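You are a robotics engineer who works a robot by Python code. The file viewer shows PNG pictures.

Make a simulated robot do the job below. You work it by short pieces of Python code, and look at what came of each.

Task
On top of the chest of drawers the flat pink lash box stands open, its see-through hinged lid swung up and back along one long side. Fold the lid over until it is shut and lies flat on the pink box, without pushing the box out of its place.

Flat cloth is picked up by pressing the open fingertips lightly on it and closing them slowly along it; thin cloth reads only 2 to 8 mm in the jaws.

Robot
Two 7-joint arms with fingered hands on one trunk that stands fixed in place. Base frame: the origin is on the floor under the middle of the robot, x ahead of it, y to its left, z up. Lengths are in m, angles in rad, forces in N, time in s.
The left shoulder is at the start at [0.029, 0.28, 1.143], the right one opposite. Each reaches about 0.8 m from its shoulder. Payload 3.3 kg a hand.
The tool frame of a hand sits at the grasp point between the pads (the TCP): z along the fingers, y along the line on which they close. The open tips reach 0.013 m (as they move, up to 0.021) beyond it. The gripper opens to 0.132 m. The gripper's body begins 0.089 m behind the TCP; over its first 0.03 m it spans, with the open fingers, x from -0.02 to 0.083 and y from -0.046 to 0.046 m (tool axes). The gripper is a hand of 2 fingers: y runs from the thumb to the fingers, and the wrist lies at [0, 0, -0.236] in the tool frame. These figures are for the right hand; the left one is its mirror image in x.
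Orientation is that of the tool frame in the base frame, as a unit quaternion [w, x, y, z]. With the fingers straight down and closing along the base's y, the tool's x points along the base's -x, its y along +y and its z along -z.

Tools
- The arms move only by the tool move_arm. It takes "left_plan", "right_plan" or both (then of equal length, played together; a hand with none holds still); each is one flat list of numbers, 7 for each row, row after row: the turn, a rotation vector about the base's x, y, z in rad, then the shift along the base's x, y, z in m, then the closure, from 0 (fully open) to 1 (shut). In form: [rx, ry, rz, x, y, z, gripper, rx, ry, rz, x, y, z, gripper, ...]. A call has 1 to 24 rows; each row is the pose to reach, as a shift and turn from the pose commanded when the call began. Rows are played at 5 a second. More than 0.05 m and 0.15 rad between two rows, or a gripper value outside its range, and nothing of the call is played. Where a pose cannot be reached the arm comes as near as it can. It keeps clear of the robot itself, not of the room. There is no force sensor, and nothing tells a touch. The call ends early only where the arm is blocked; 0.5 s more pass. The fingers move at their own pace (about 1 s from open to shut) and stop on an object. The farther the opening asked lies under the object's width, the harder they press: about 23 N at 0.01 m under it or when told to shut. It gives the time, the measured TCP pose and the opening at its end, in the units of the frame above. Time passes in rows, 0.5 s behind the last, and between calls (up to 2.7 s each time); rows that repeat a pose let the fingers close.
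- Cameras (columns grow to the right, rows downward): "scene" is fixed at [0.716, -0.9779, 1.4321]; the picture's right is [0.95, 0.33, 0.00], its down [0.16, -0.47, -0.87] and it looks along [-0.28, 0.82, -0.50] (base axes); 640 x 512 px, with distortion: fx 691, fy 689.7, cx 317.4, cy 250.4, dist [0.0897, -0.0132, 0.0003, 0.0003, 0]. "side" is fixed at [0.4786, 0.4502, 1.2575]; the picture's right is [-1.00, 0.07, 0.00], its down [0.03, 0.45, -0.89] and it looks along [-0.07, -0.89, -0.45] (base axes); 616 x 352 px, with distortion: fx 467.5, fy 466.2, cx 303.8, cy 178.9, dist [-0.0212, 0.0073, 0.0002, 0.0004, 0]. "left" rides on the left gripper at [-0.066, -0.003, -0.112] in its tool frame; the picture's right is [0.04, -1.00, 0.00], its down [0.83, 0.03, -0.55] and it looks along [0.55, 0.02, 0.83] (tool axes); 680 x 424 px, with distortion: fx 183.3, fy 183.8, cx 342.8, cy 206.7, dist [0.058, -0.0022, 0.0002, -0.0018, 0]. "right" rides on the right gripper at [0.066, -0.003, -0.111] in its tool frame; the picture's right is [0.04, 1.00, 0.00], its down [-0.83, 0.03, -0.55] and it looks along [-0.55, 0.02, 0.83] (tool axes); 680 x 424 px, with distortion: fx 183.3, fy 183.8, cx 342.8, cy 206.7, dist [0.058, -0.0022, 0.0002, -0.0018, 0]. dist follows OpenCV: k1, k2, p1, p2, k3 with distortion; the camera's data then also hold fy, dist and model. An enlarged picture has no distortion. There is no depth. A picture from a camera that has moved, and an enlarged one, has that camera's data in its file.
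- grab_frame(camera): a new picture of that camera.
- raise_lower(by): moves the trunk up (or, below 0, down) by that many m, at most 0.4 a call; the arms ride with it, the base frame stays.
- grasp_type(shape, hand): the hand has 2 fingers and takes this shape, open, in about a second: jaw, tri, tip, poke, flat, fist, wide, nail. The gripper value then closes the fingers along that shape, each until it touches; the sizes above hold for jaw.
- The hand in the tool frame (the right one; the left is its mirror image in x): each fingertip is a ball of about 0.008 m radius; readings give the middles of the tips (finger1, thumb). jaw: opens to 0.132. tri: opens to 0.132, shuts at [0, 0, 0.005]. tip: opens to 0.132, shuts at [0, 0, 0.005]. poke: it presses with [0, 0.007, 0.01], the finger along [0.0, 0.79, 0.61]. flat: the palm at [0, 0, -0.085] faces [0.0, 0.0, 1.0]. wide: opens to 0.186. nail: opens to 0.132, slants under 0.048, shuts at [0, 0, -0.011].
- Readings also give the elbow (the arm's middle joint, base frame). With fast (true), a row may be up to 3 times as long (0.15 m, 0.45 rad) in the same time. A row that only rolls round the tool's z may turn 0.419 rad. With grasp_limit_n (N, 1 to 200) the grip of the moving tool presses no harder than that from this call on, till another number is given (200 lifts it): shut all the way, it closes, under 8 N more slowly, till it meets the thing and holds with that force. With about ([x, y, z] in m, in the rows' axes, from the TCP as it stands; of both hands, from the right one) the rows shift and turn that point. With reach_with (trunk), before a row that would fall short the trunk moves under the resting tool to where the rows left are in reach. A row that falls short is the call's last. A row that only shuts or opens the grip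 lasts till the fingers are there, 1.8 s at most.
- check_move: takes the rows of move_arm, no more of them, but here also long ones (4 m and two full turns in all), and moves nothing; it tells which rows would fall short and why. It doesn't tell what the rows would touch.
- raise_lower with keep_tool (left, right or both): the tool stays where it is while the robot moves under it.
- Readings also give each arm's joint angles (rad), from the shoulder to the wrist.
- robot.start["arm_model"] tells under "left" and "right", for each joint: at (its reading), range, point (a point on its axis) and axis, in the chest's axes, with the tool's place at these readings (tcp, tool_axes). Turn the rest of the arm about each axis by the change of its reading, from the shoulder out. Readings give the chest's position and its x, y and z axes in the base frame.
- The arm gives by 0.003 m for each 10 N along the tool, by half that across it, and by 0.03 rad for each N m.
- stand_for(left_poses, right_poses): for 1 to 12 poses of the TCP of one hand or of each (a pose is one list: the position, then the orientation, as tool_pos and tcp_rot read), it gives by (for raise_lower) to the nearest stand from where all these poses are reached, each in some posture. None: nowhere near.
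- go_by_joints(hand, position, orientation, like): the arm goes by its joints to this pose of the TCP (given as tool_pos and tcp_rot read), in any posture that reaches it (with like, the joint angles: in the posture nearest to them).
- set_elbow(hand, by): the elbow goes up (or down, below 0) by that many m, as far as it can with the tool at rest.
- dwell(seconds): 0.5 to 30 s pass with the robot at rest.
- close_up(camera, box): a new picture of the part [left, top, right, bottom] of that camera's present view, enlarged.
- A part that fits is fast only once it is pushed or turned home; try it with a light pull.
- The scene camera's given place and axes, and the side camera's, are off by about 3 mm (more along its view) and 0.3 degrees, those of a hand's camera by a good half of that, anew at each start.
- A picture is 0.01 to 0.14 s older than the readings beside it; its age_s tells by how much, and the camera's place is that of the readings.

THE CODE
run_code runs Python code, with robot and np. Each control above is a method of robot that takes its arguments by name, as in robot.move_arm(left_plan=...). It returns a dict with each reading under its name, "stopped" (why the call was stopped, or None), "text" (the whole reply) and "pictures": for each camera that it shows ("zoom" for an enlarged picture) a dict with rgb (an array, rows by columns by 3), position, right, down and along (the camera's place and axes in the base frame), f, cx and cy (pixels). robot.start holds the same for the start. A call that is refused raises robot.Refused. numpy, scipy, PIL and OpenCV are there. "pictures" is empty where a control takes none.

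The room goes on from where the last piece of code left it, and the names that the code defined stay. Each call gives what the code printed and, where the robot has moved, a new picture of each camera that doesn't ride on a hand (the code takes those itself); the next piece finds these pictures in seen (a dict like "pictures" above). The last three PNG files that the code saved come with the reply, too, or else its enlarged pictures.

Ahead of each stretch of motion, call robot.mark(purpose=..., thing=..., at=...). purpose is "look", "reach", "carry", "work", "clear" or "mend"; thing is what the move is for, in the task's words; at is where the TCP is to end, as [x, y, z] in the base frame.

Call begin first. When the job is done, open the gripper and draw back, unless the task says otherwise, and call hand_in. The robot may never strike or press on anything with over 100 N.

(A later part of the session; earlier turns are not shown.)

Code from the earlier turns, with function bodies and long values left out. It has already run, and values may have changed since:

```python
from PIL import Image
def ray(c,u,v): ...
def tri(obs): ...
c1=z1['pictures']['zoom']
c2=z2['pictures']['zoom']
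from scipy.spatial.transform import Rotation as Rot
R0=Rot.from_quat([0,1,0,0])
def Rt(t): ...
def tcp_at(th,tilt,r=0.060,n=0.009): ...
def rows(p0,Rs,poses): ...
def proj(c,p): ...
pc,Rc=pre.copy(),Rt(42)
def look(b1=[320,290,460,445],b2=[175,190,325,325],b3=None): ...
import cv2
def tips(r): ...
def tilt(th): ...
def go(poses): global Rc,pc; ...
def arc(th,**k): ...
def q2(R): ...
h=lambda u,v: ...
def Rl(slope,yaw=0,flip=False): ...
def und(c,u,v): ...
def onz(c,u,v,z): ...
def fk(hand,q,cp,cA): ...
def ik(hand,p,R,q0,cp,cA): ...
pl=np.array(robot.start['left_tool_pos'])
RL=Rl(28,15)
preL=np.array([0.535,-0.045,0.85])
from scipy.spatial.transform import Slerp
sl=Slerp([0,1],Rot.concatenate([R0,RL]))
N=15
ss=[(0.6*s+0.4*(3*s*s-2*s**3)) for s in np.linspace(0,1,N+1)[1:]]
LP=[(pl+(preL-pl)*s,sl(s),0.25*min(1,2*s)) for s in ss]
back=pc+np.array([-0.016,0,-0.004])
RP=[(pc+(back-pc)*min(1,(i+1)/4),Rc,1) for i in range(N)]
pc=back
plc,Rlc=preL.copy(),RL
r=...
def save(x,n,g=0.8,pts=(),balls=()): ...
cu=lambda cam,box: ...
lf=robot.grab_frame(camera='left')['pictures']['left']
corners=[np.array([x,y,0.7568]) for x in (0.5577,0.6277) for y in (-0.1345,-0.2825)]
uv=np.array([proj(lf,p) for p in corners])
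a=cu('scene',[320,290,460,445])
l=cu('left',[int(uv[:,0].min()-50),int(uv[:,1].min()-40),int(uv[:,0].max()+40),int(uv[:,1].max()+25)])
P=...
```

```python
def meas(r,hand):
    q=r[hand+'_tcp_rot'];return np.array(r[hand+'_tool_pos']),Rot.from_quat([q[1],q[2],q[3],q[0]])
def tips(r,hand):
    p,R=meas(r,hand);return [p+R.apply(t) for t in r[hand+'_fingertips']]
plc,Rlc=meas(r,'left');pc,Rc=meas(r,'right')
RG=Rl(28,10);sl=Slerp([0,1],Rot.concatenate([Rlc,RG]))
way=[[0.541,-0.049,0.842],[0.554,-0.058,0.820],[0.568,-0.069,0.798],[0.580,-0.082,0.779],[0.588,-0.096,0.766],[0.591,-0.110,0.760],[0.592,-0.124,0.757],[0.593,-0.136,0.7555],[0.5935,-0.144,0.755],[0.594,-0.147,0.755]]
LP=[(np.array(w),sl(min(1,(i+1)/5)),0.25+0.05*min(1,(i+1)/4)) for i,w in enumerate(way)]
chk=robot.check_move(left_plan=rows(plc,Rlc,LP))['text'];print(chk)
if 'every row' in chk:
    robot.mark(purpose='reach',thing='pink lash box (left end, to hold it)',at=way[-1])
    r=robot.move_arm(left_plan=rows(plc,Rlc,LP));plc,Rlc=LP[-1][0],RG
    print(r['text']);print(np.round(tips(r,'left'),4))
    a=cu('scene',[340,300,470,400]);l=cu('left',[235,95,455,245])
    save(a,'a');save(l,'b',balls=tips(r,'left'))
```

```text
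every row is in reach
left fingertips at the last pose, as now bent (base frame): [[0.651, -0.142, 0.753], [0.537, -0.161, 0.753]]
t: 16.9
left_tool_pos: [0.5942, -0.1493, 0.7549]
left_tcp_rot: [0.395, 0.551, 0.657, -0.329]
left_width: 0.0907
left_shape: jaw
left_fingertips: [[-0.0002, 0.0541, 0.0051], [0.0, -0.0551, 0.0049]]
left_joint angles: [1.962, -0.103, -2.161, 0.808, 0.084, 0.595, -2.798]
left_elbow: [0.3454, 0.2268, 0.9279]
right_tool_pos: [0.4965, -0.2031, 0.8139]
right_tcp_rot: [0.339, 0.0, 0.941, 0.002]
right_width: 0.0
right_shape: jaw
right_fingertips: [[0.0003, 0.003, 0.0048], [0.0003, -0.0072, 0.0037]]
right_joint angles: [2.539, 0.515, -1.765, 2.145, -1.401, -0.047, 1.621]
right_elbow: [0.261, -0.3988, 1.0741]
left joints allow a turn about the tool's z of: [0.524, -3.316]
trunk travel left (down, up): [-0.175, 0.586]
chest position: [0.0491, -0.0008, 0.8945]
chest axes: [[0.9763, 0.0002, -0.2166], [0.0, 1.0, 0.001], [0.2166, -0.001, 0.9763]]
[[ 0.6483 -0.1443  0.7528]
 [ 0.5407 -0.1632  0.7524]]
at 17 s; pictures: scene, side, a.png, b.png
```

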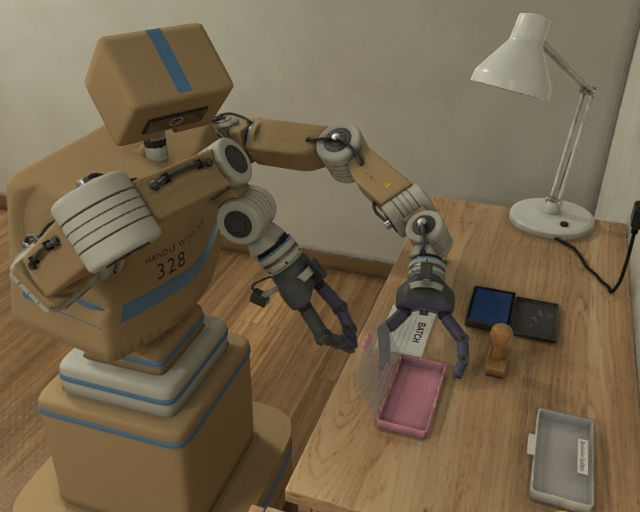

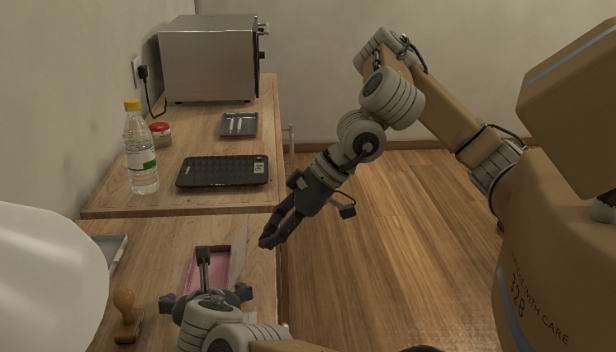

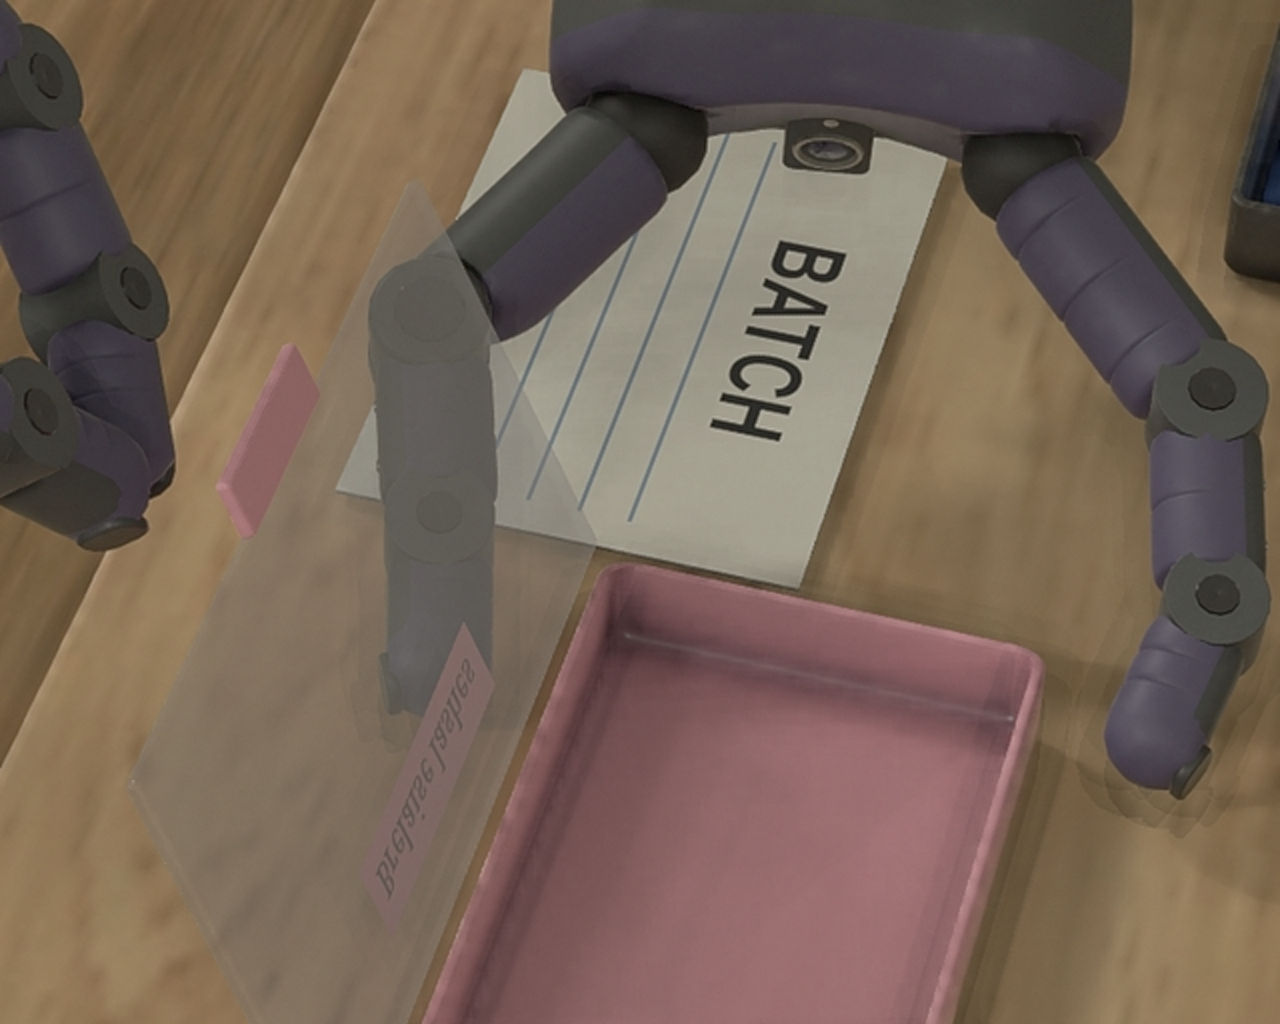

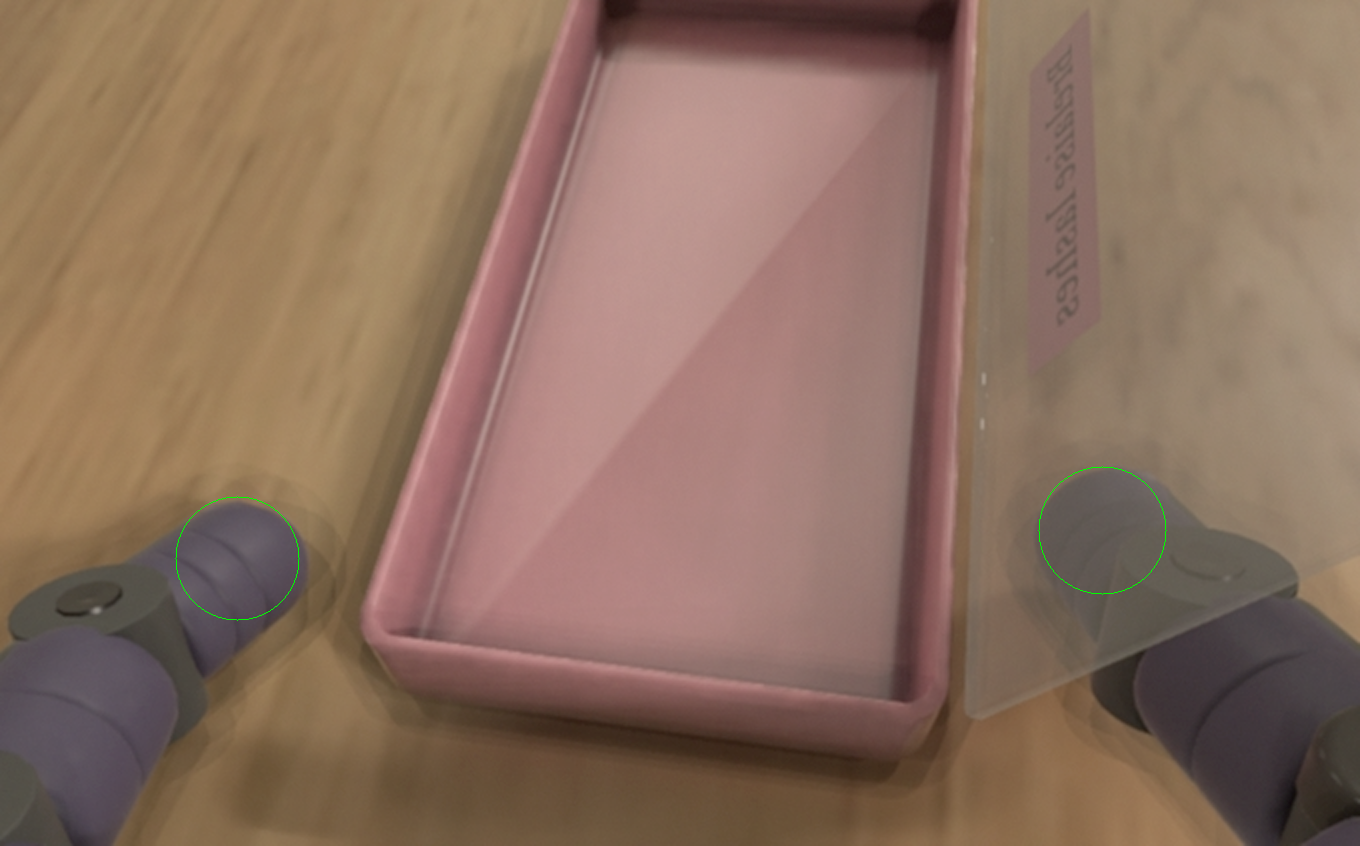

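```python
g=plc+np.array([0.0008,0,-0.001])
r=robot.move_arm(left_plan=rows(plc,Rlc,[(g,RG,0.38),(g,RG,0.46),(g,RG,0.54),(g,RG,0.6),(g,RG,0.6)]),grasp_limit_n=7);plc=g
print(r['text']);print(np.round(tips(r,'left'),4))
a=cu('scene',[320,290,460,445]);l=cu('left',[235,95,455,245])
save(a,'a');save(l,'b',balls=tips(r,'left'))
```

```text
t: 19.0
left_tool_pos: [0.5936, -0.1479, 0.7531]
left_tcp_rot: [0.394, 0.554, 0.655, -0.33]
left_width: 0.0668
left_shape: jaw
left_fingertips: [[-0.0002, 0.0407, 0.0056], [0.0004, -0.0434, 0.0048]]
left_joint angles: [1.957, -0.108, -2.162, 0.789, 0.086, 0.616, -2.803]
left_elbow: [0.349, 0.2257, 0.9257]
right_tool_pos: [0.4965, -0.2031, 0.8139]
right_tcp_rot: [0.339, 0.0, 0.941, 0.002]
right_width: 0.0
right_shape: jaw
right_fingertips: [[0.0003, 0.003, 0.0048], [0.0003, -0.0072, 0.0037]]
right_joint angles: [2.539, 0.515, -1.765, 2.145, -1.401, -0.047, 1.621]
right_elbow: [0.261, -0.3988, 1.0741]
left joints allow a turn about the tool's z of: [0.524, -3.316]
trunk travel left (down, up): [-0.175, 0.586]
chest position: [0.0491, -0.0008, 0.8945]
chest axes: [[0.9763, 0.0002, -0.2166], [0.0, 1.0, 0.001], [0.2166, -0.001, 0.9763]]
[[ 0.6346 -0.146   0.7508]
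 [ 0.5515 -0.1592  0.7503]]
at 19 s; pictures: scene, side, a.png, b.png
```

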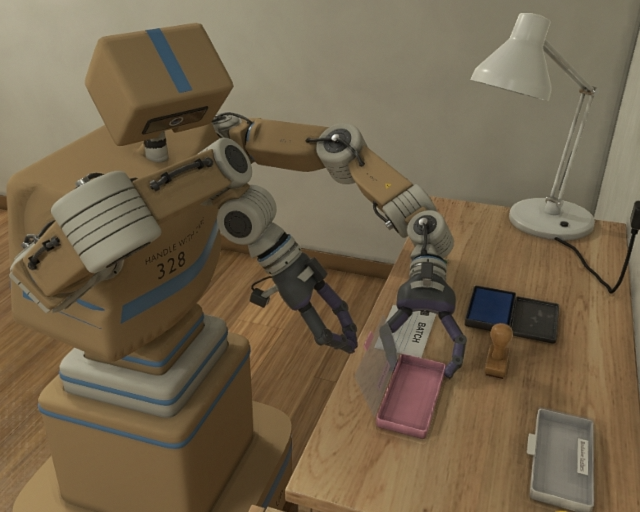

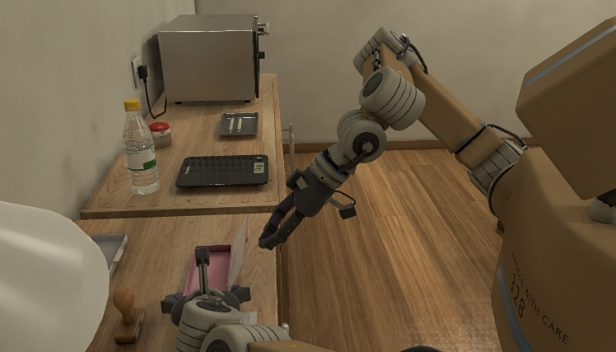

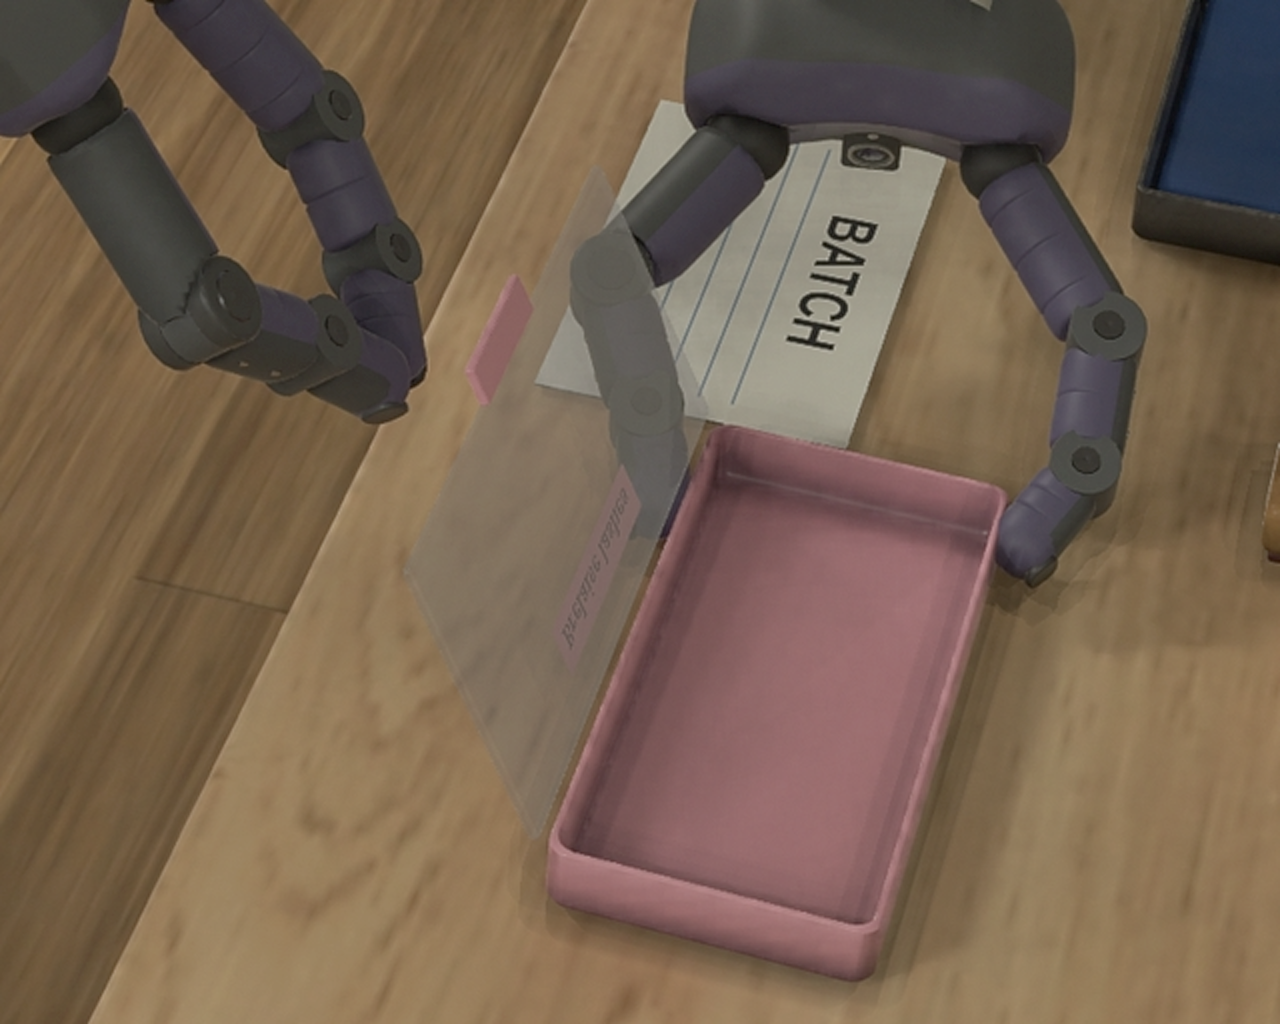

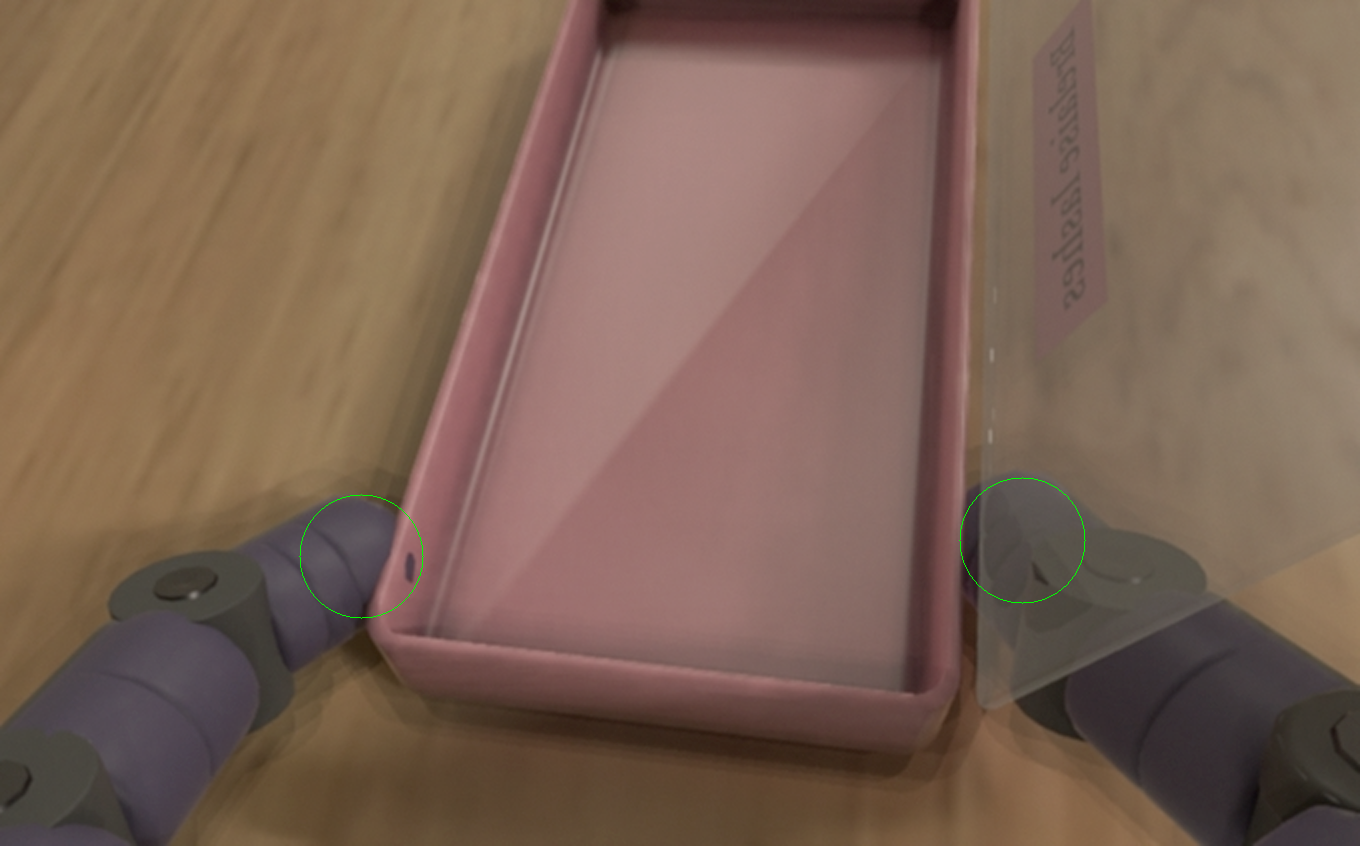

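```python
g=plc+np.array([-0.014,0,0])
robot.mark(purpose='mend',thing='pink lash box (back to its place)',at=[float(x) for x in g])
r=robot.move_arm(left_plan=rows(plc,Rlc,[(plc+(g-plc)*s,RG,0.6) for s in (0.2,0.5,0.8,1)]));plc=g
print(r['stopped'],r['left_tool_pos'],r['left_width'])
H=np.array([0.5435,-0.205,0.7590])
robot.mark(purpose='work',thing='lid of the pink lash box',at=[float(x) for x in arc(70)[0]])
r=go([arc(t) for t in (119,114,108,101,94,86,78,70)])
print(r['left_tool_pos'],r['left_width'])
a=cu('scene',[320,290,460,445]);l=cu('left',[215,40,475,245])
save(a,'a');save(l,'b')
```

```text
None [0.5808, -0.1474, 0.7543] 0.0667
None 22.3 [0.5532, -0.2044, 0.8239] [0.293, 0.002, 0.956, -0.003] [[0.0003, 0.003, 0.0048], [0.0003, -0.0072, 0.0037]] cmd [ 0.5528 -0.205   0.8226]
[0.5807, -0.1475, 0.7542] 0.0661
at 22 s; pictures: scene, side, a.png, b.png
```

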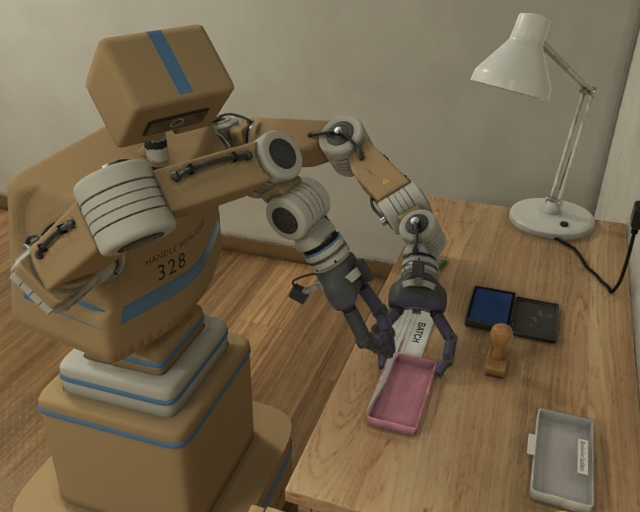

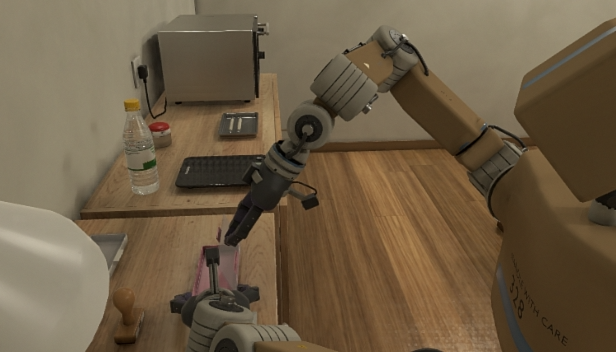

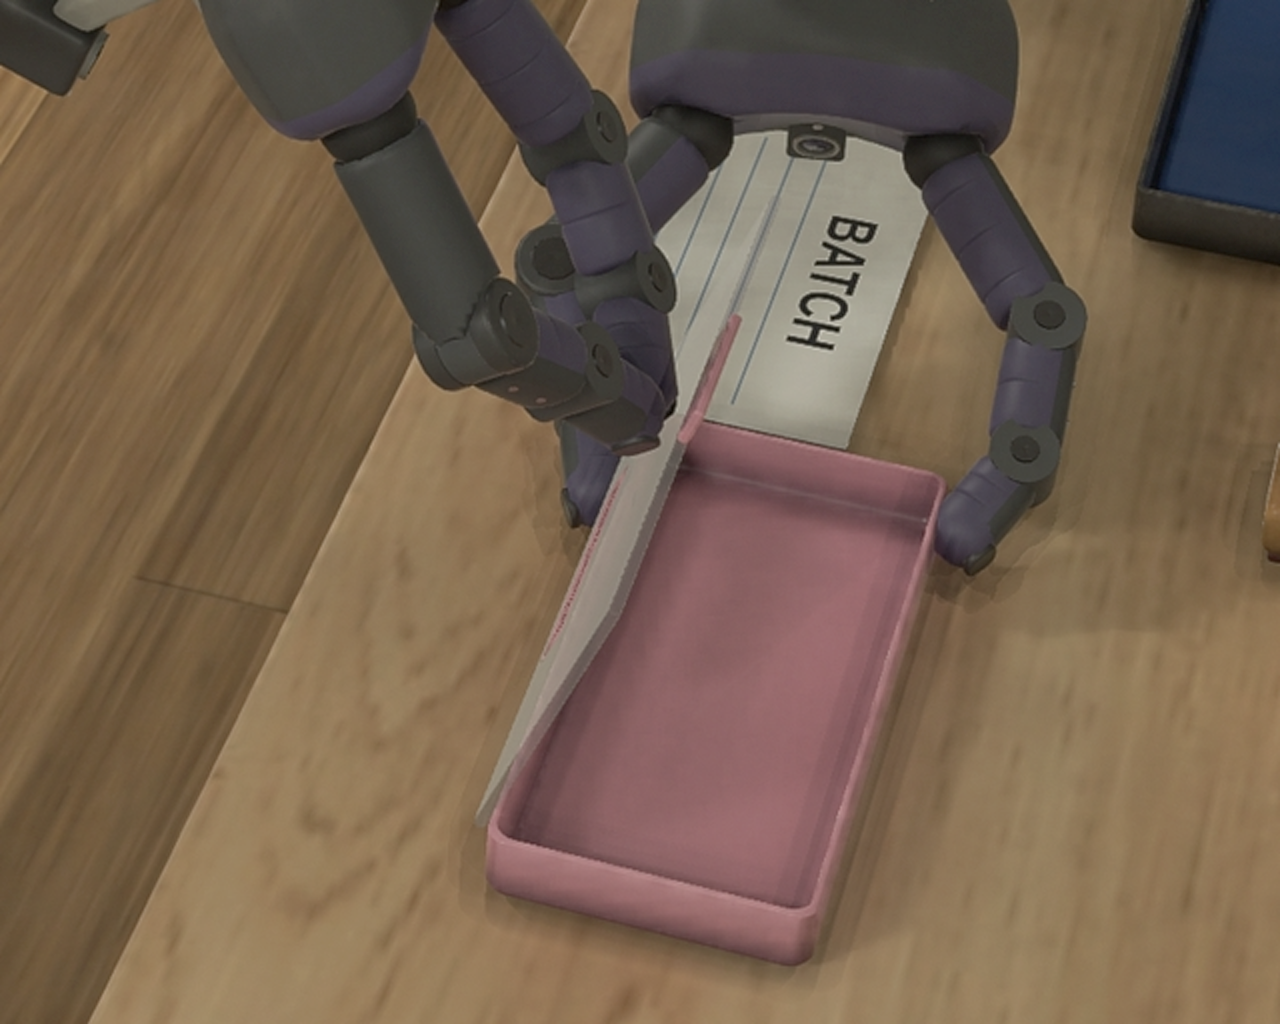

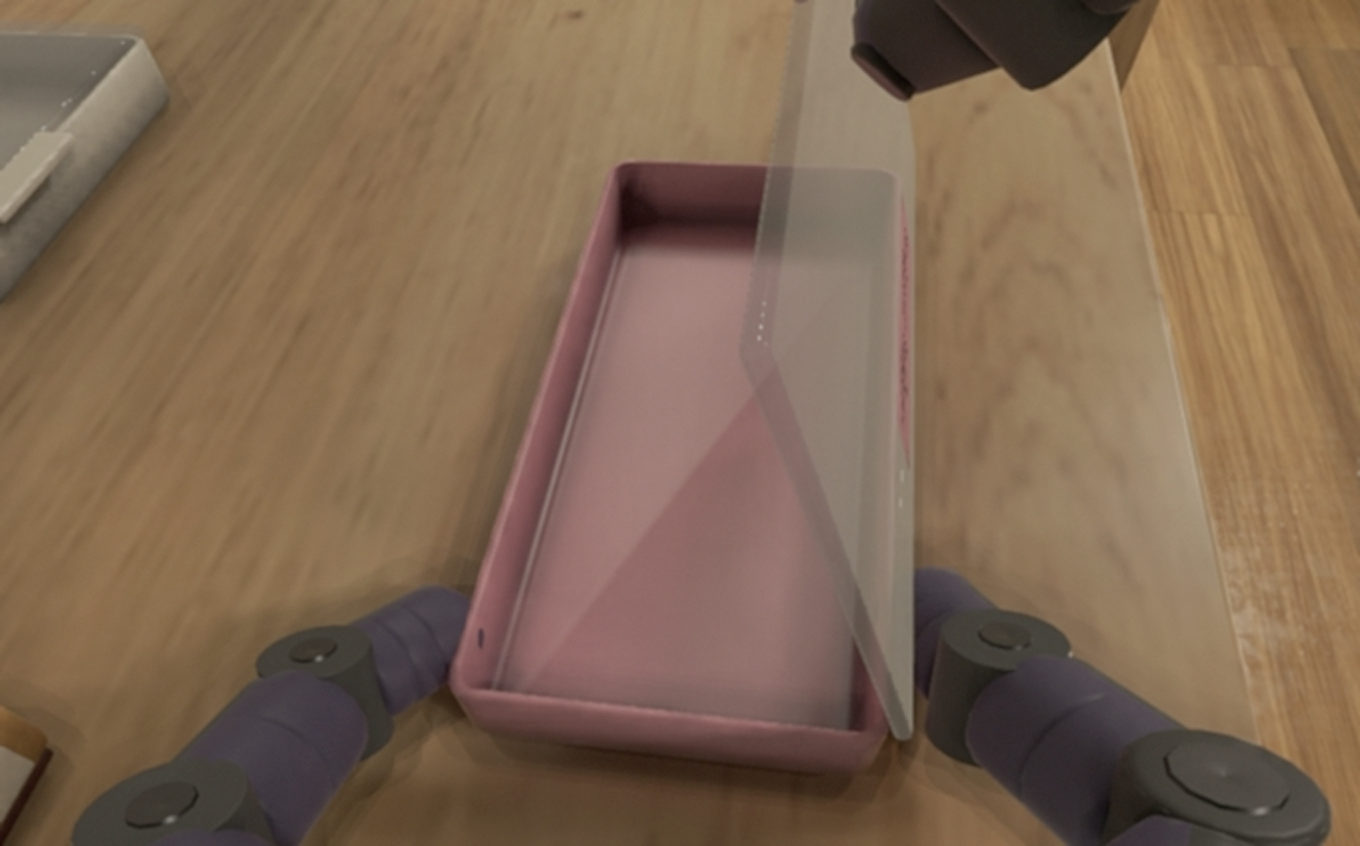

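```python
robot.mark(purpose='work',thing='lid of the pink lash box',at=[float(x) for x in arc(0)[0]])
r=go([arc(t) for t in (63,55,47,39,31,23,16,10,5,2,0)])
print(r['left_tool_pos'],r['left_width'],np.round(tips(r,'right'),4))
a=cu('scene',[355,345,450,445]);l=cu('left',[255,100,425,235]);c=cu('right',[245,130,445,255])
save(a,'a');save(l,'b');save(c,'c')
```

```text
None 25.1 [0.6021, -0.2036, 0.7741] [0.194, 0.0, 0.981, -0.002] [[0.0003, 0.003, 0.0048], [0.0003, -0.0072, 0.0037]] cmd [ 0.6016 -0.205   0.7726]
[0.5807, -0.1473, 0.7542] 0.0661 [[ 0.6037 -0.2006  0.7695]
 [ 0.6032 -0.2108  0.7706]]
at 25 s; pictures: scene, side, a.png, b.png, c.png
```

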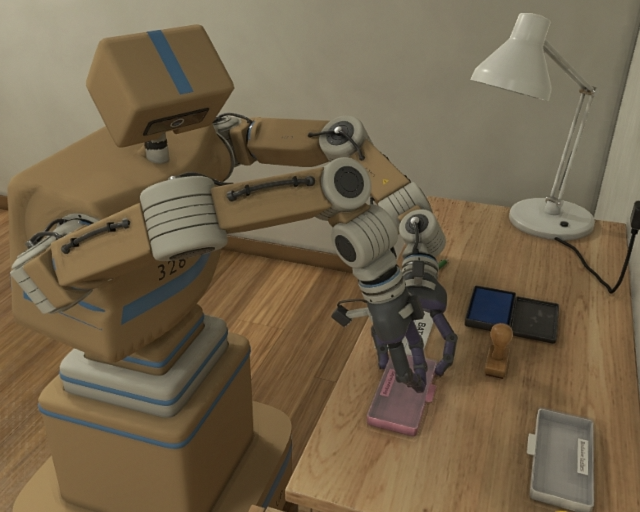

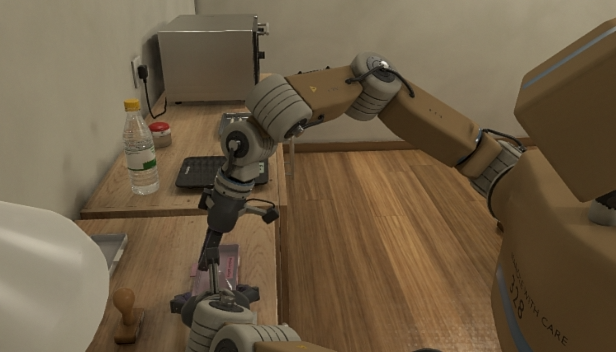

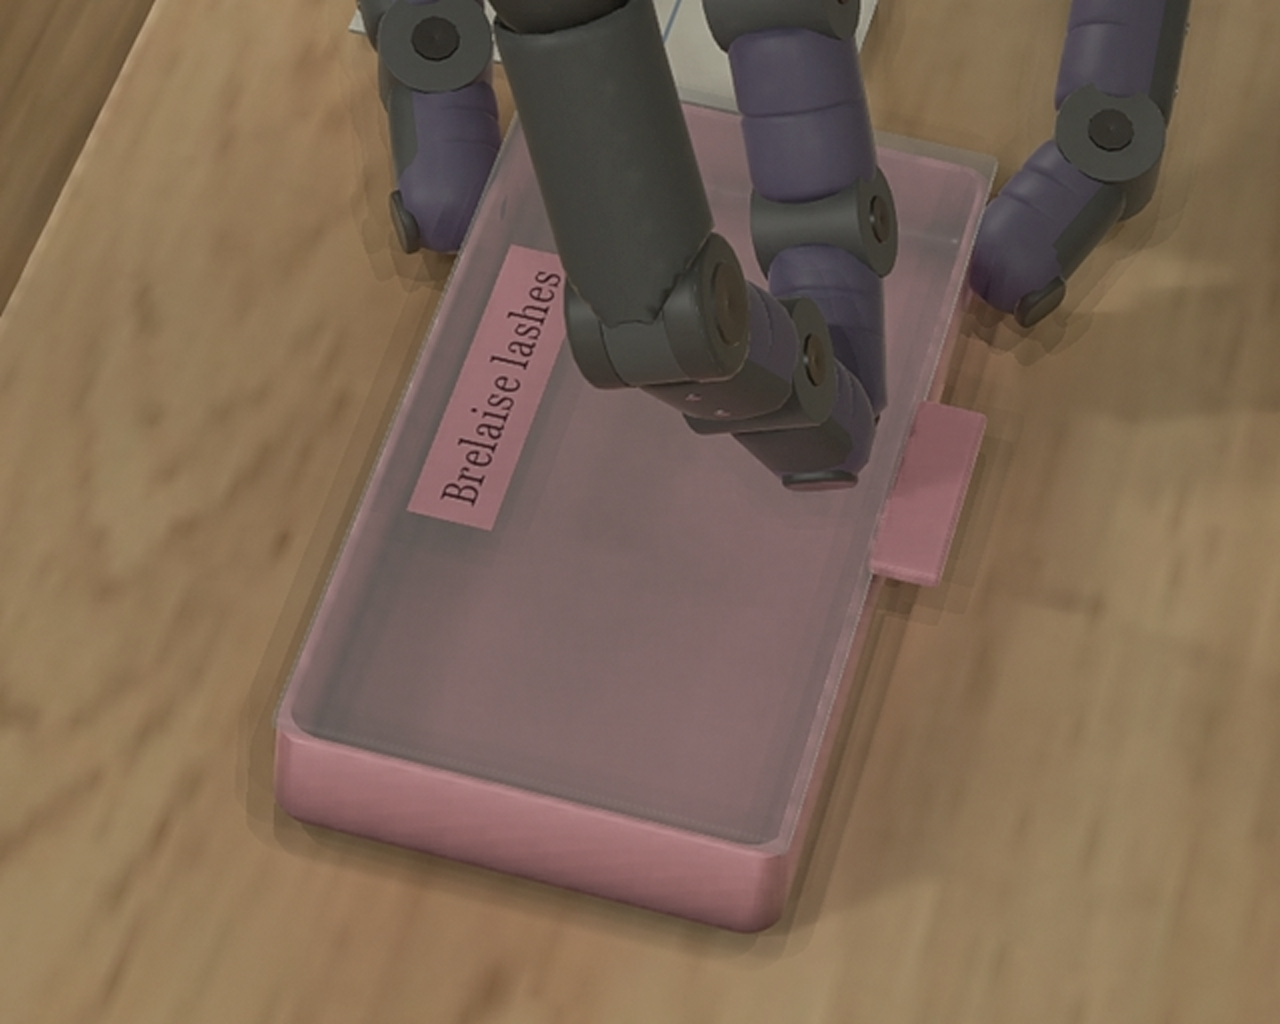

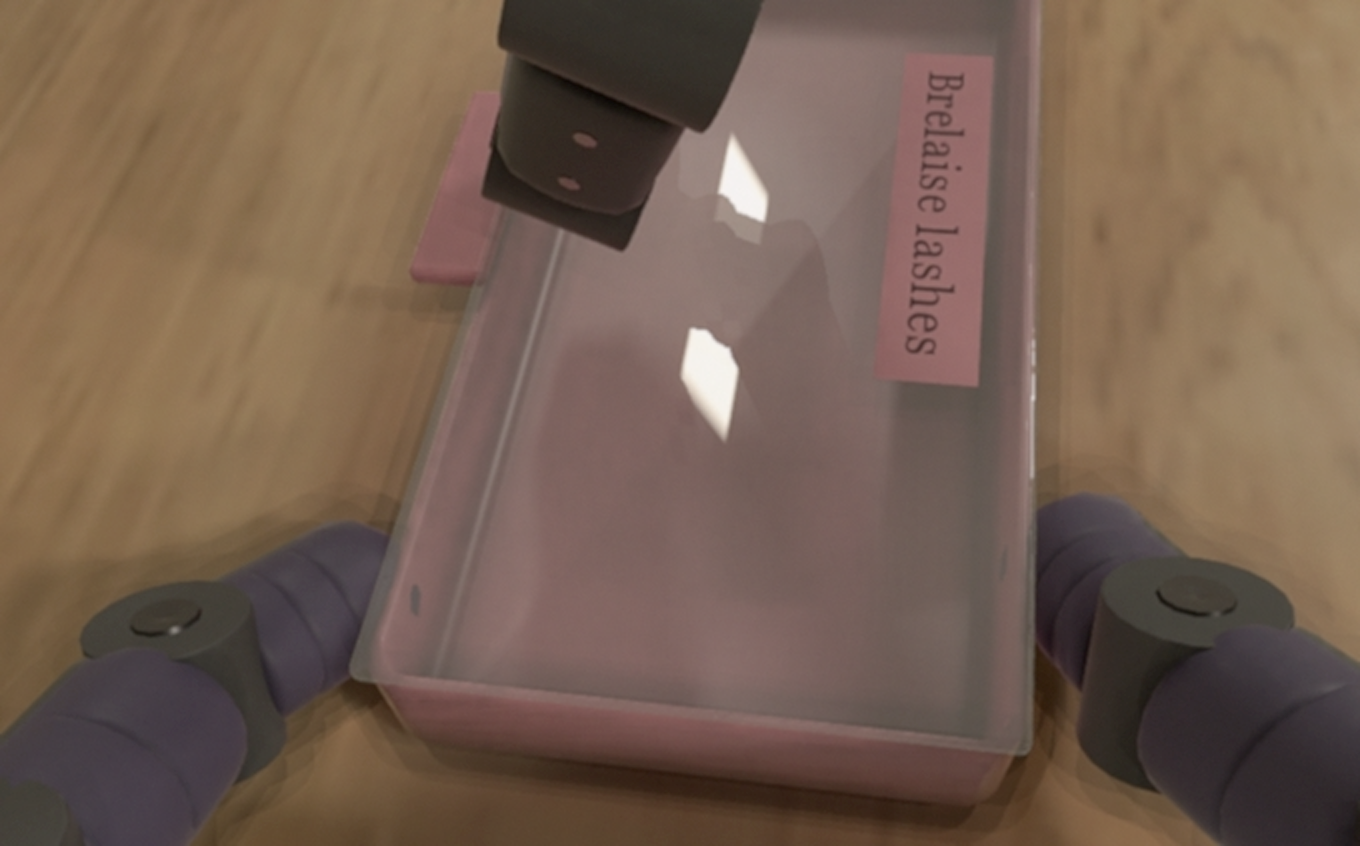

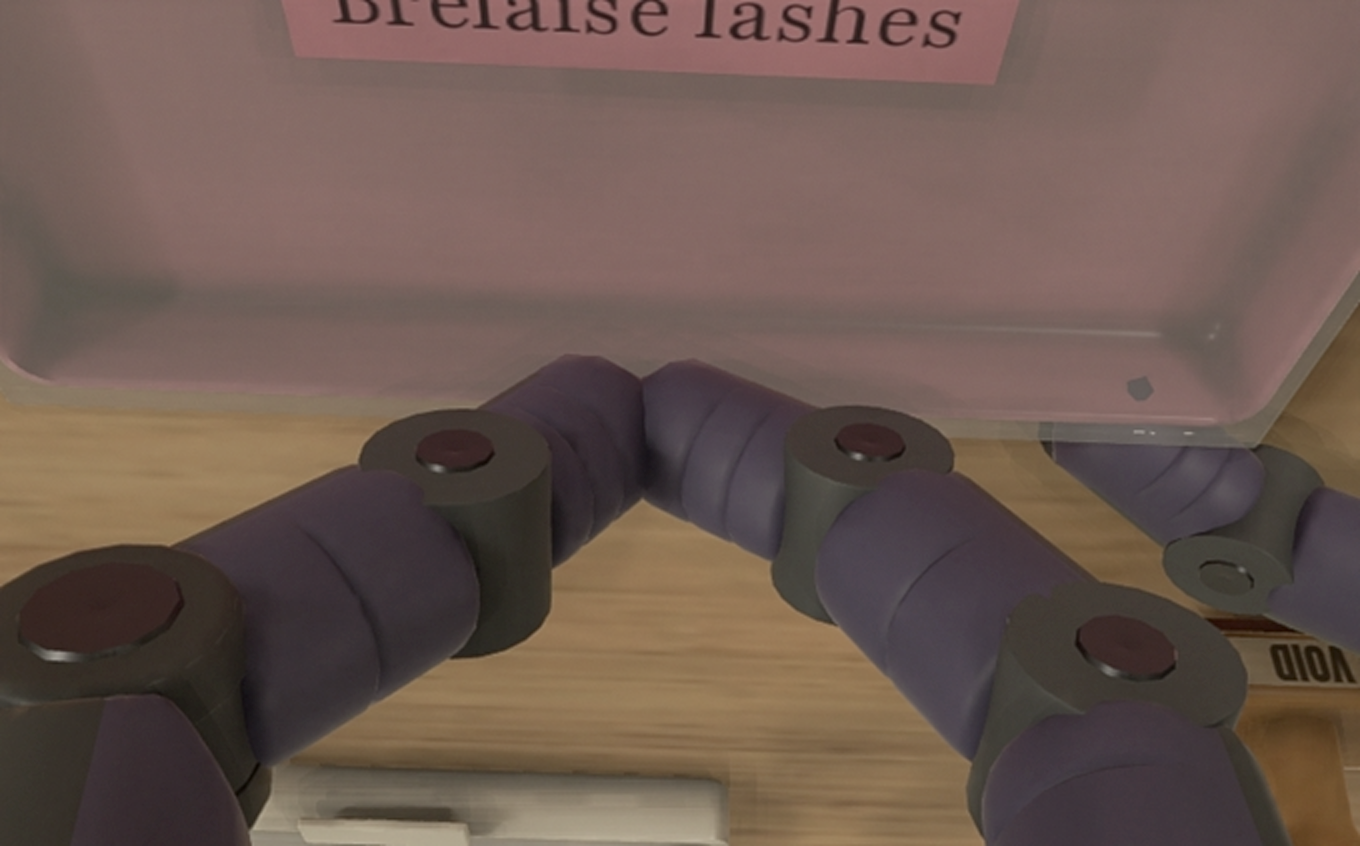

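```python
e=pc+np.array([0,0,-0.0032])
robot.mark(purpose='work',thing='lid of the pink lash box',at=[float(x) for x in e])
r=go([(pc+(e-pc)*0.55,Rc,1),(e,Rc,1)])
print(r['left_tool_pos'],r['left_width'],np.round(tips(r,'right'),4))
a=cu('scene',[355,345,450,445]);l=cu('left',[255,100,425,235]);c=cu('right',[245,130,445,255])
save(a,'a');save(l,'b');save(c,'c')
```

```text
None 25.8 [0.6023, -0.2036, 0.7737] [0.195, 0.0, 0.981, -0.001] [[0.0003, 0.003, 0.0048], [0.0003, -0.0072, 0.0037]] cmd [ 0.6016 -0.205   0.7694]
[0.5806, -0.1473, 0.754] 0.0661 [[ 0.6039 -0.2006  0.7691]
 [ 0.6034 -0.2108  0.7702]]
at 26 s; pictures: scene, side, a.png, b.png, c.png
```

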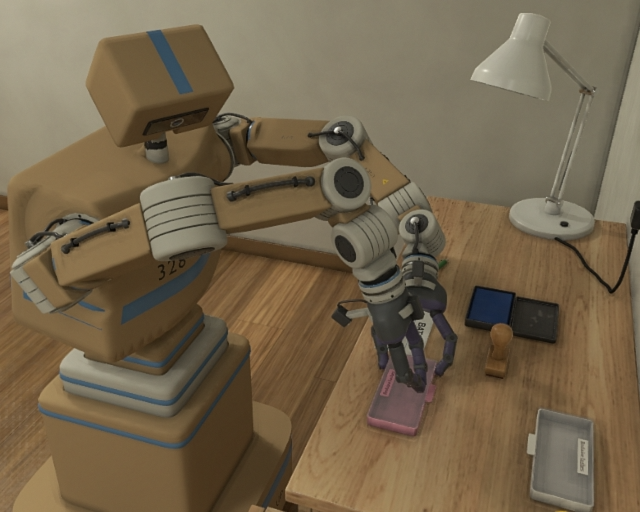

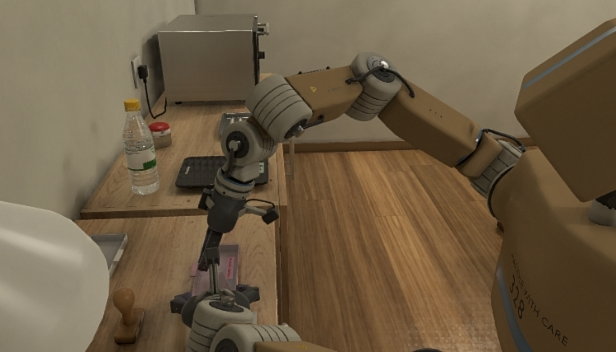

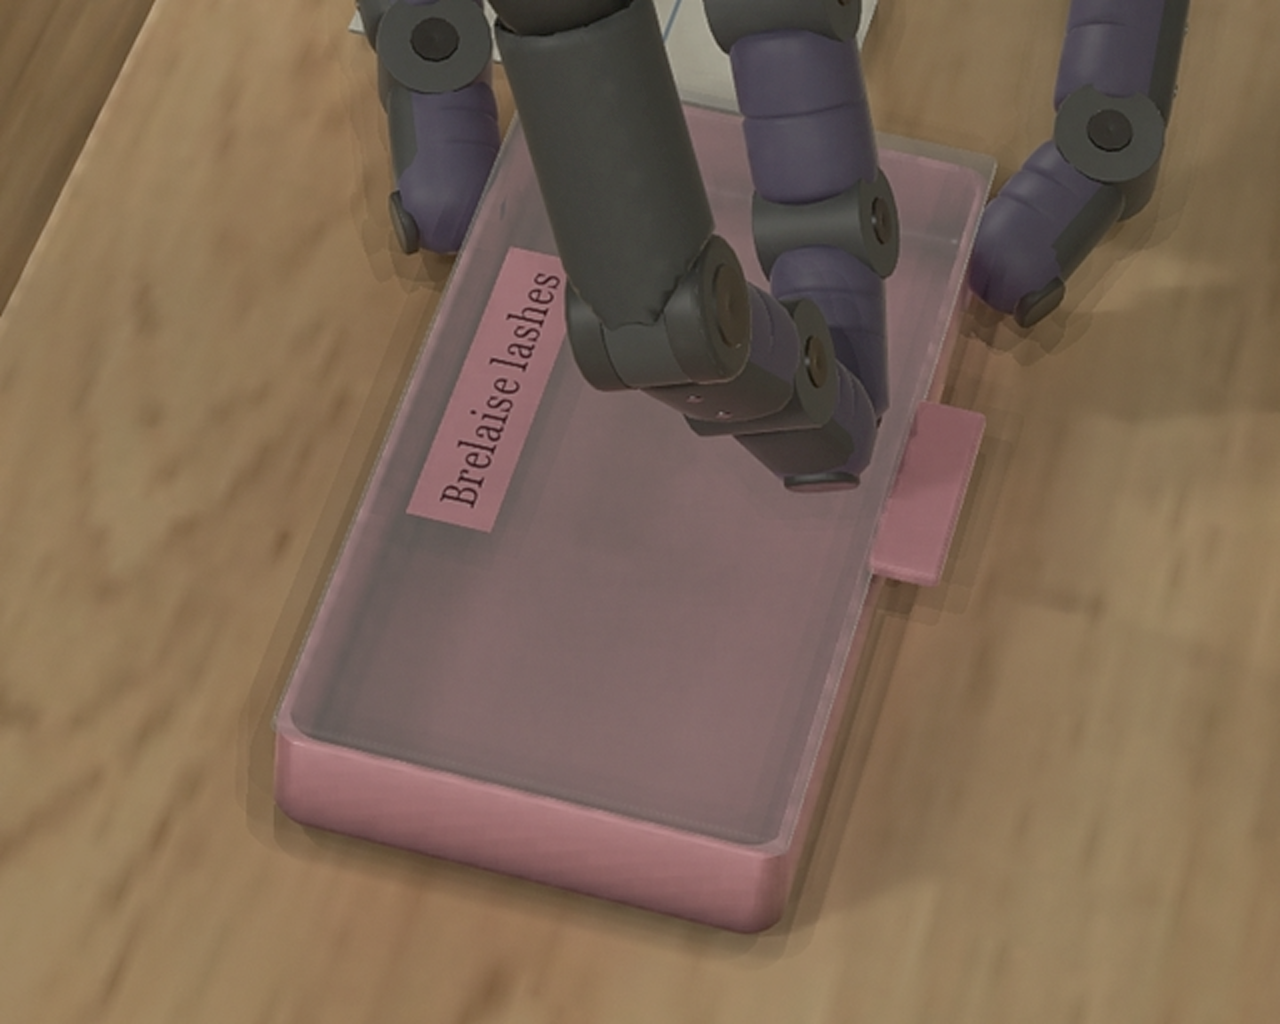

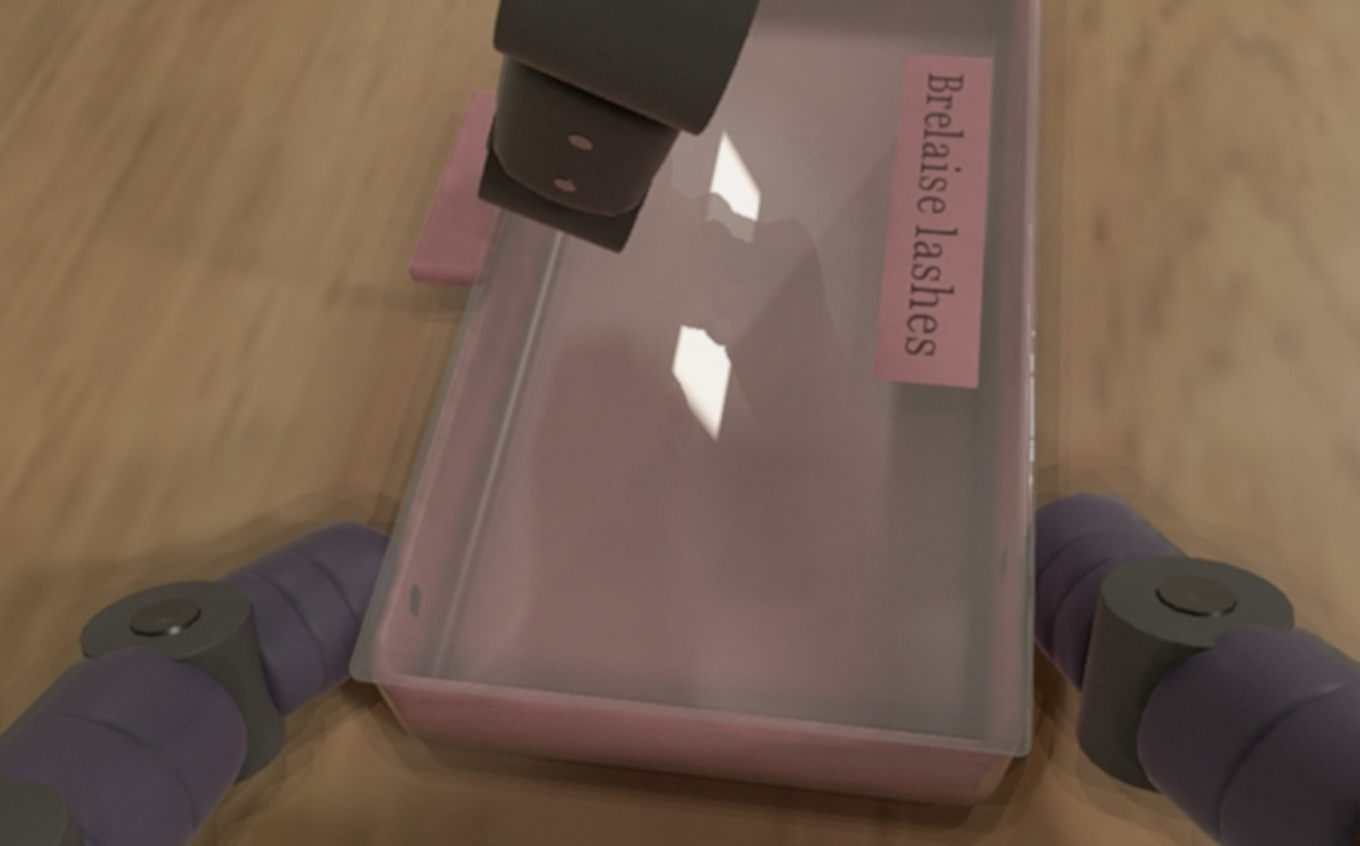

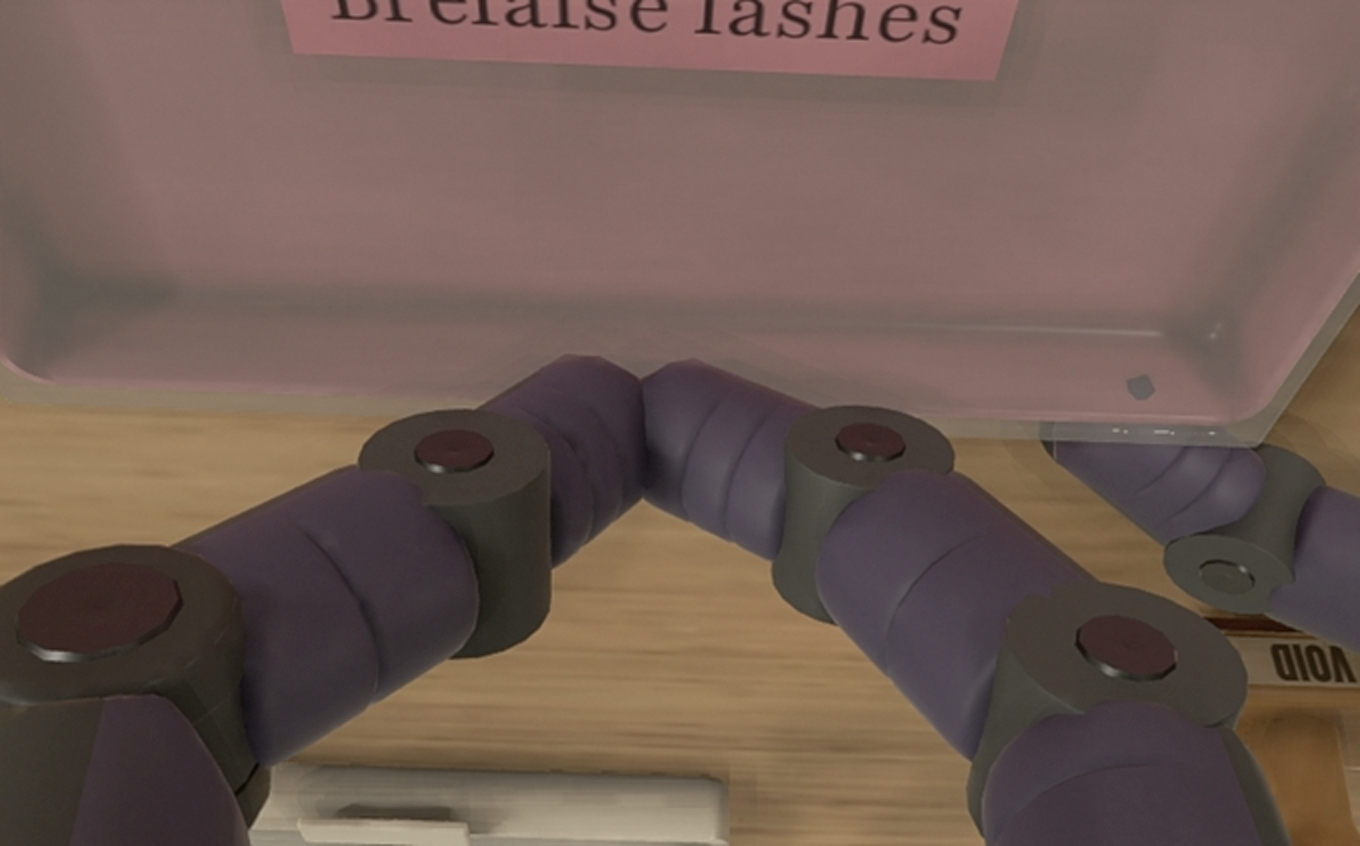

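```python
Lw=[([0,0,0],0.45),([0,0,0],0.36),([0,0,0],0.28),([0,0.005,0.006],0.25),([-0.002,0.016,0.018],0.22),([-0.007,0.034,0.036],0.15),([-0.016,0.055,0.056],0.08),([-0.028,0.077,0.075],0),([-0.04,0.096,0.091],0),([-0.048,0.108,0.101],0),([-0.05,0.112,0.104],0)]
Rw=[([0,0,0],1),([0,0,0],1),([0,0,0.002],1),([0,0,0.010],1),([-0.004,-0.002,0.024],1),([-0.013,-0.010,0.042],0.8),([-0.027,-0.022,0.060],0.55),([-0.043,-0.036,0.076],0.3),([-0.058,-0.049,0.088],0.05),([-0.068,-0.057,0.095],0),([-0.071,-0.06,0.097],0)]
LP=[(plc+np.array(d),RG,g) for d,g in Lw];RP=[(pc+np.array(d),Rt(22+10*max(0,i-3)/7),g) for i,(d,g) in enumerate(Rw)]
kw=dict(left_plan=rows(plc,Rlc,LP),right_plan=rows(pc,Rc,RP))
chk=robot.check_move(**kw)['text'];print(chk)
if 'every row' in chk:
    robot.mark(purpose='clear',thing='pink lash box',at=[float(x) for x in RP[-1][0]])
    r=robot.move_arm(**kw);print(r['text'])
    a=cu('scene',[330,305,460,445]);b=cu('side',[175,225,275,325]);l=cu('left',[270,80,410,200])
    save(a,'a');save(b,'b');save(l,'c')
```

```text
every row is in reach
left fingertips at the last pose, as now bent (base frame): [[0.571, -0.033, 0.856], [0.489, -0.047, 0.855]]
right fingertips at the last pose, as now bent (base frame): [[0.533, -0.263, 0.863], [0.532, -0.273, 0.863]]
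t: 29.7
left_tool_pos: [0.5313, -0.0344, 0.8582]
left_tcp_rot: [0.395, 0.553, 0.655, -0.33]
left_width: 0.131
left_shape: jaw
left_fingertips: [[0.0007, 0.0741, 0.0053], [0.0002, -0.0742, 0.0043]]
left_joint angles: [2.365, 0.37, -2.164, 1.515, 0.035, 0.501, -2.754]
left_elbow: [0.3076, 0.3656, 1.0269]
right_tool_pos: [0.5302, -0.266, 0.8677]
right_tcp_rot: [0.277, -0.001, 0.961, -0.002]
right_width: 0.131
right_shape: jaw
right_fingertips: [[-0.0005, 0.0742, 0.0053], [-0.0002, -0.074, 0.0036]]
right_joint angles: [2.745, 0.553, -2.028, 1.747, -1.279, 0.283, 1.155]
right_elbow: [0.2233, -0.4103, 1.0977]
left joints allow a turn about the tool's z of: [0.524, -6.283]
right joints allow a turn about the tool's z of: [1.92, -4.189]
trunk travel left (down, up): [-0.175, 0.586]
chest position: [0.0492, -0.0005, 0.8924]
chest axes: [[0.9758, 0.0001, -0.2186], [0.0, 1.0, 0.0005], [0.2186, -0.0005, 0.9758]]
at 30 s; pictures: scene, side, a.png, b.png, c.png
```

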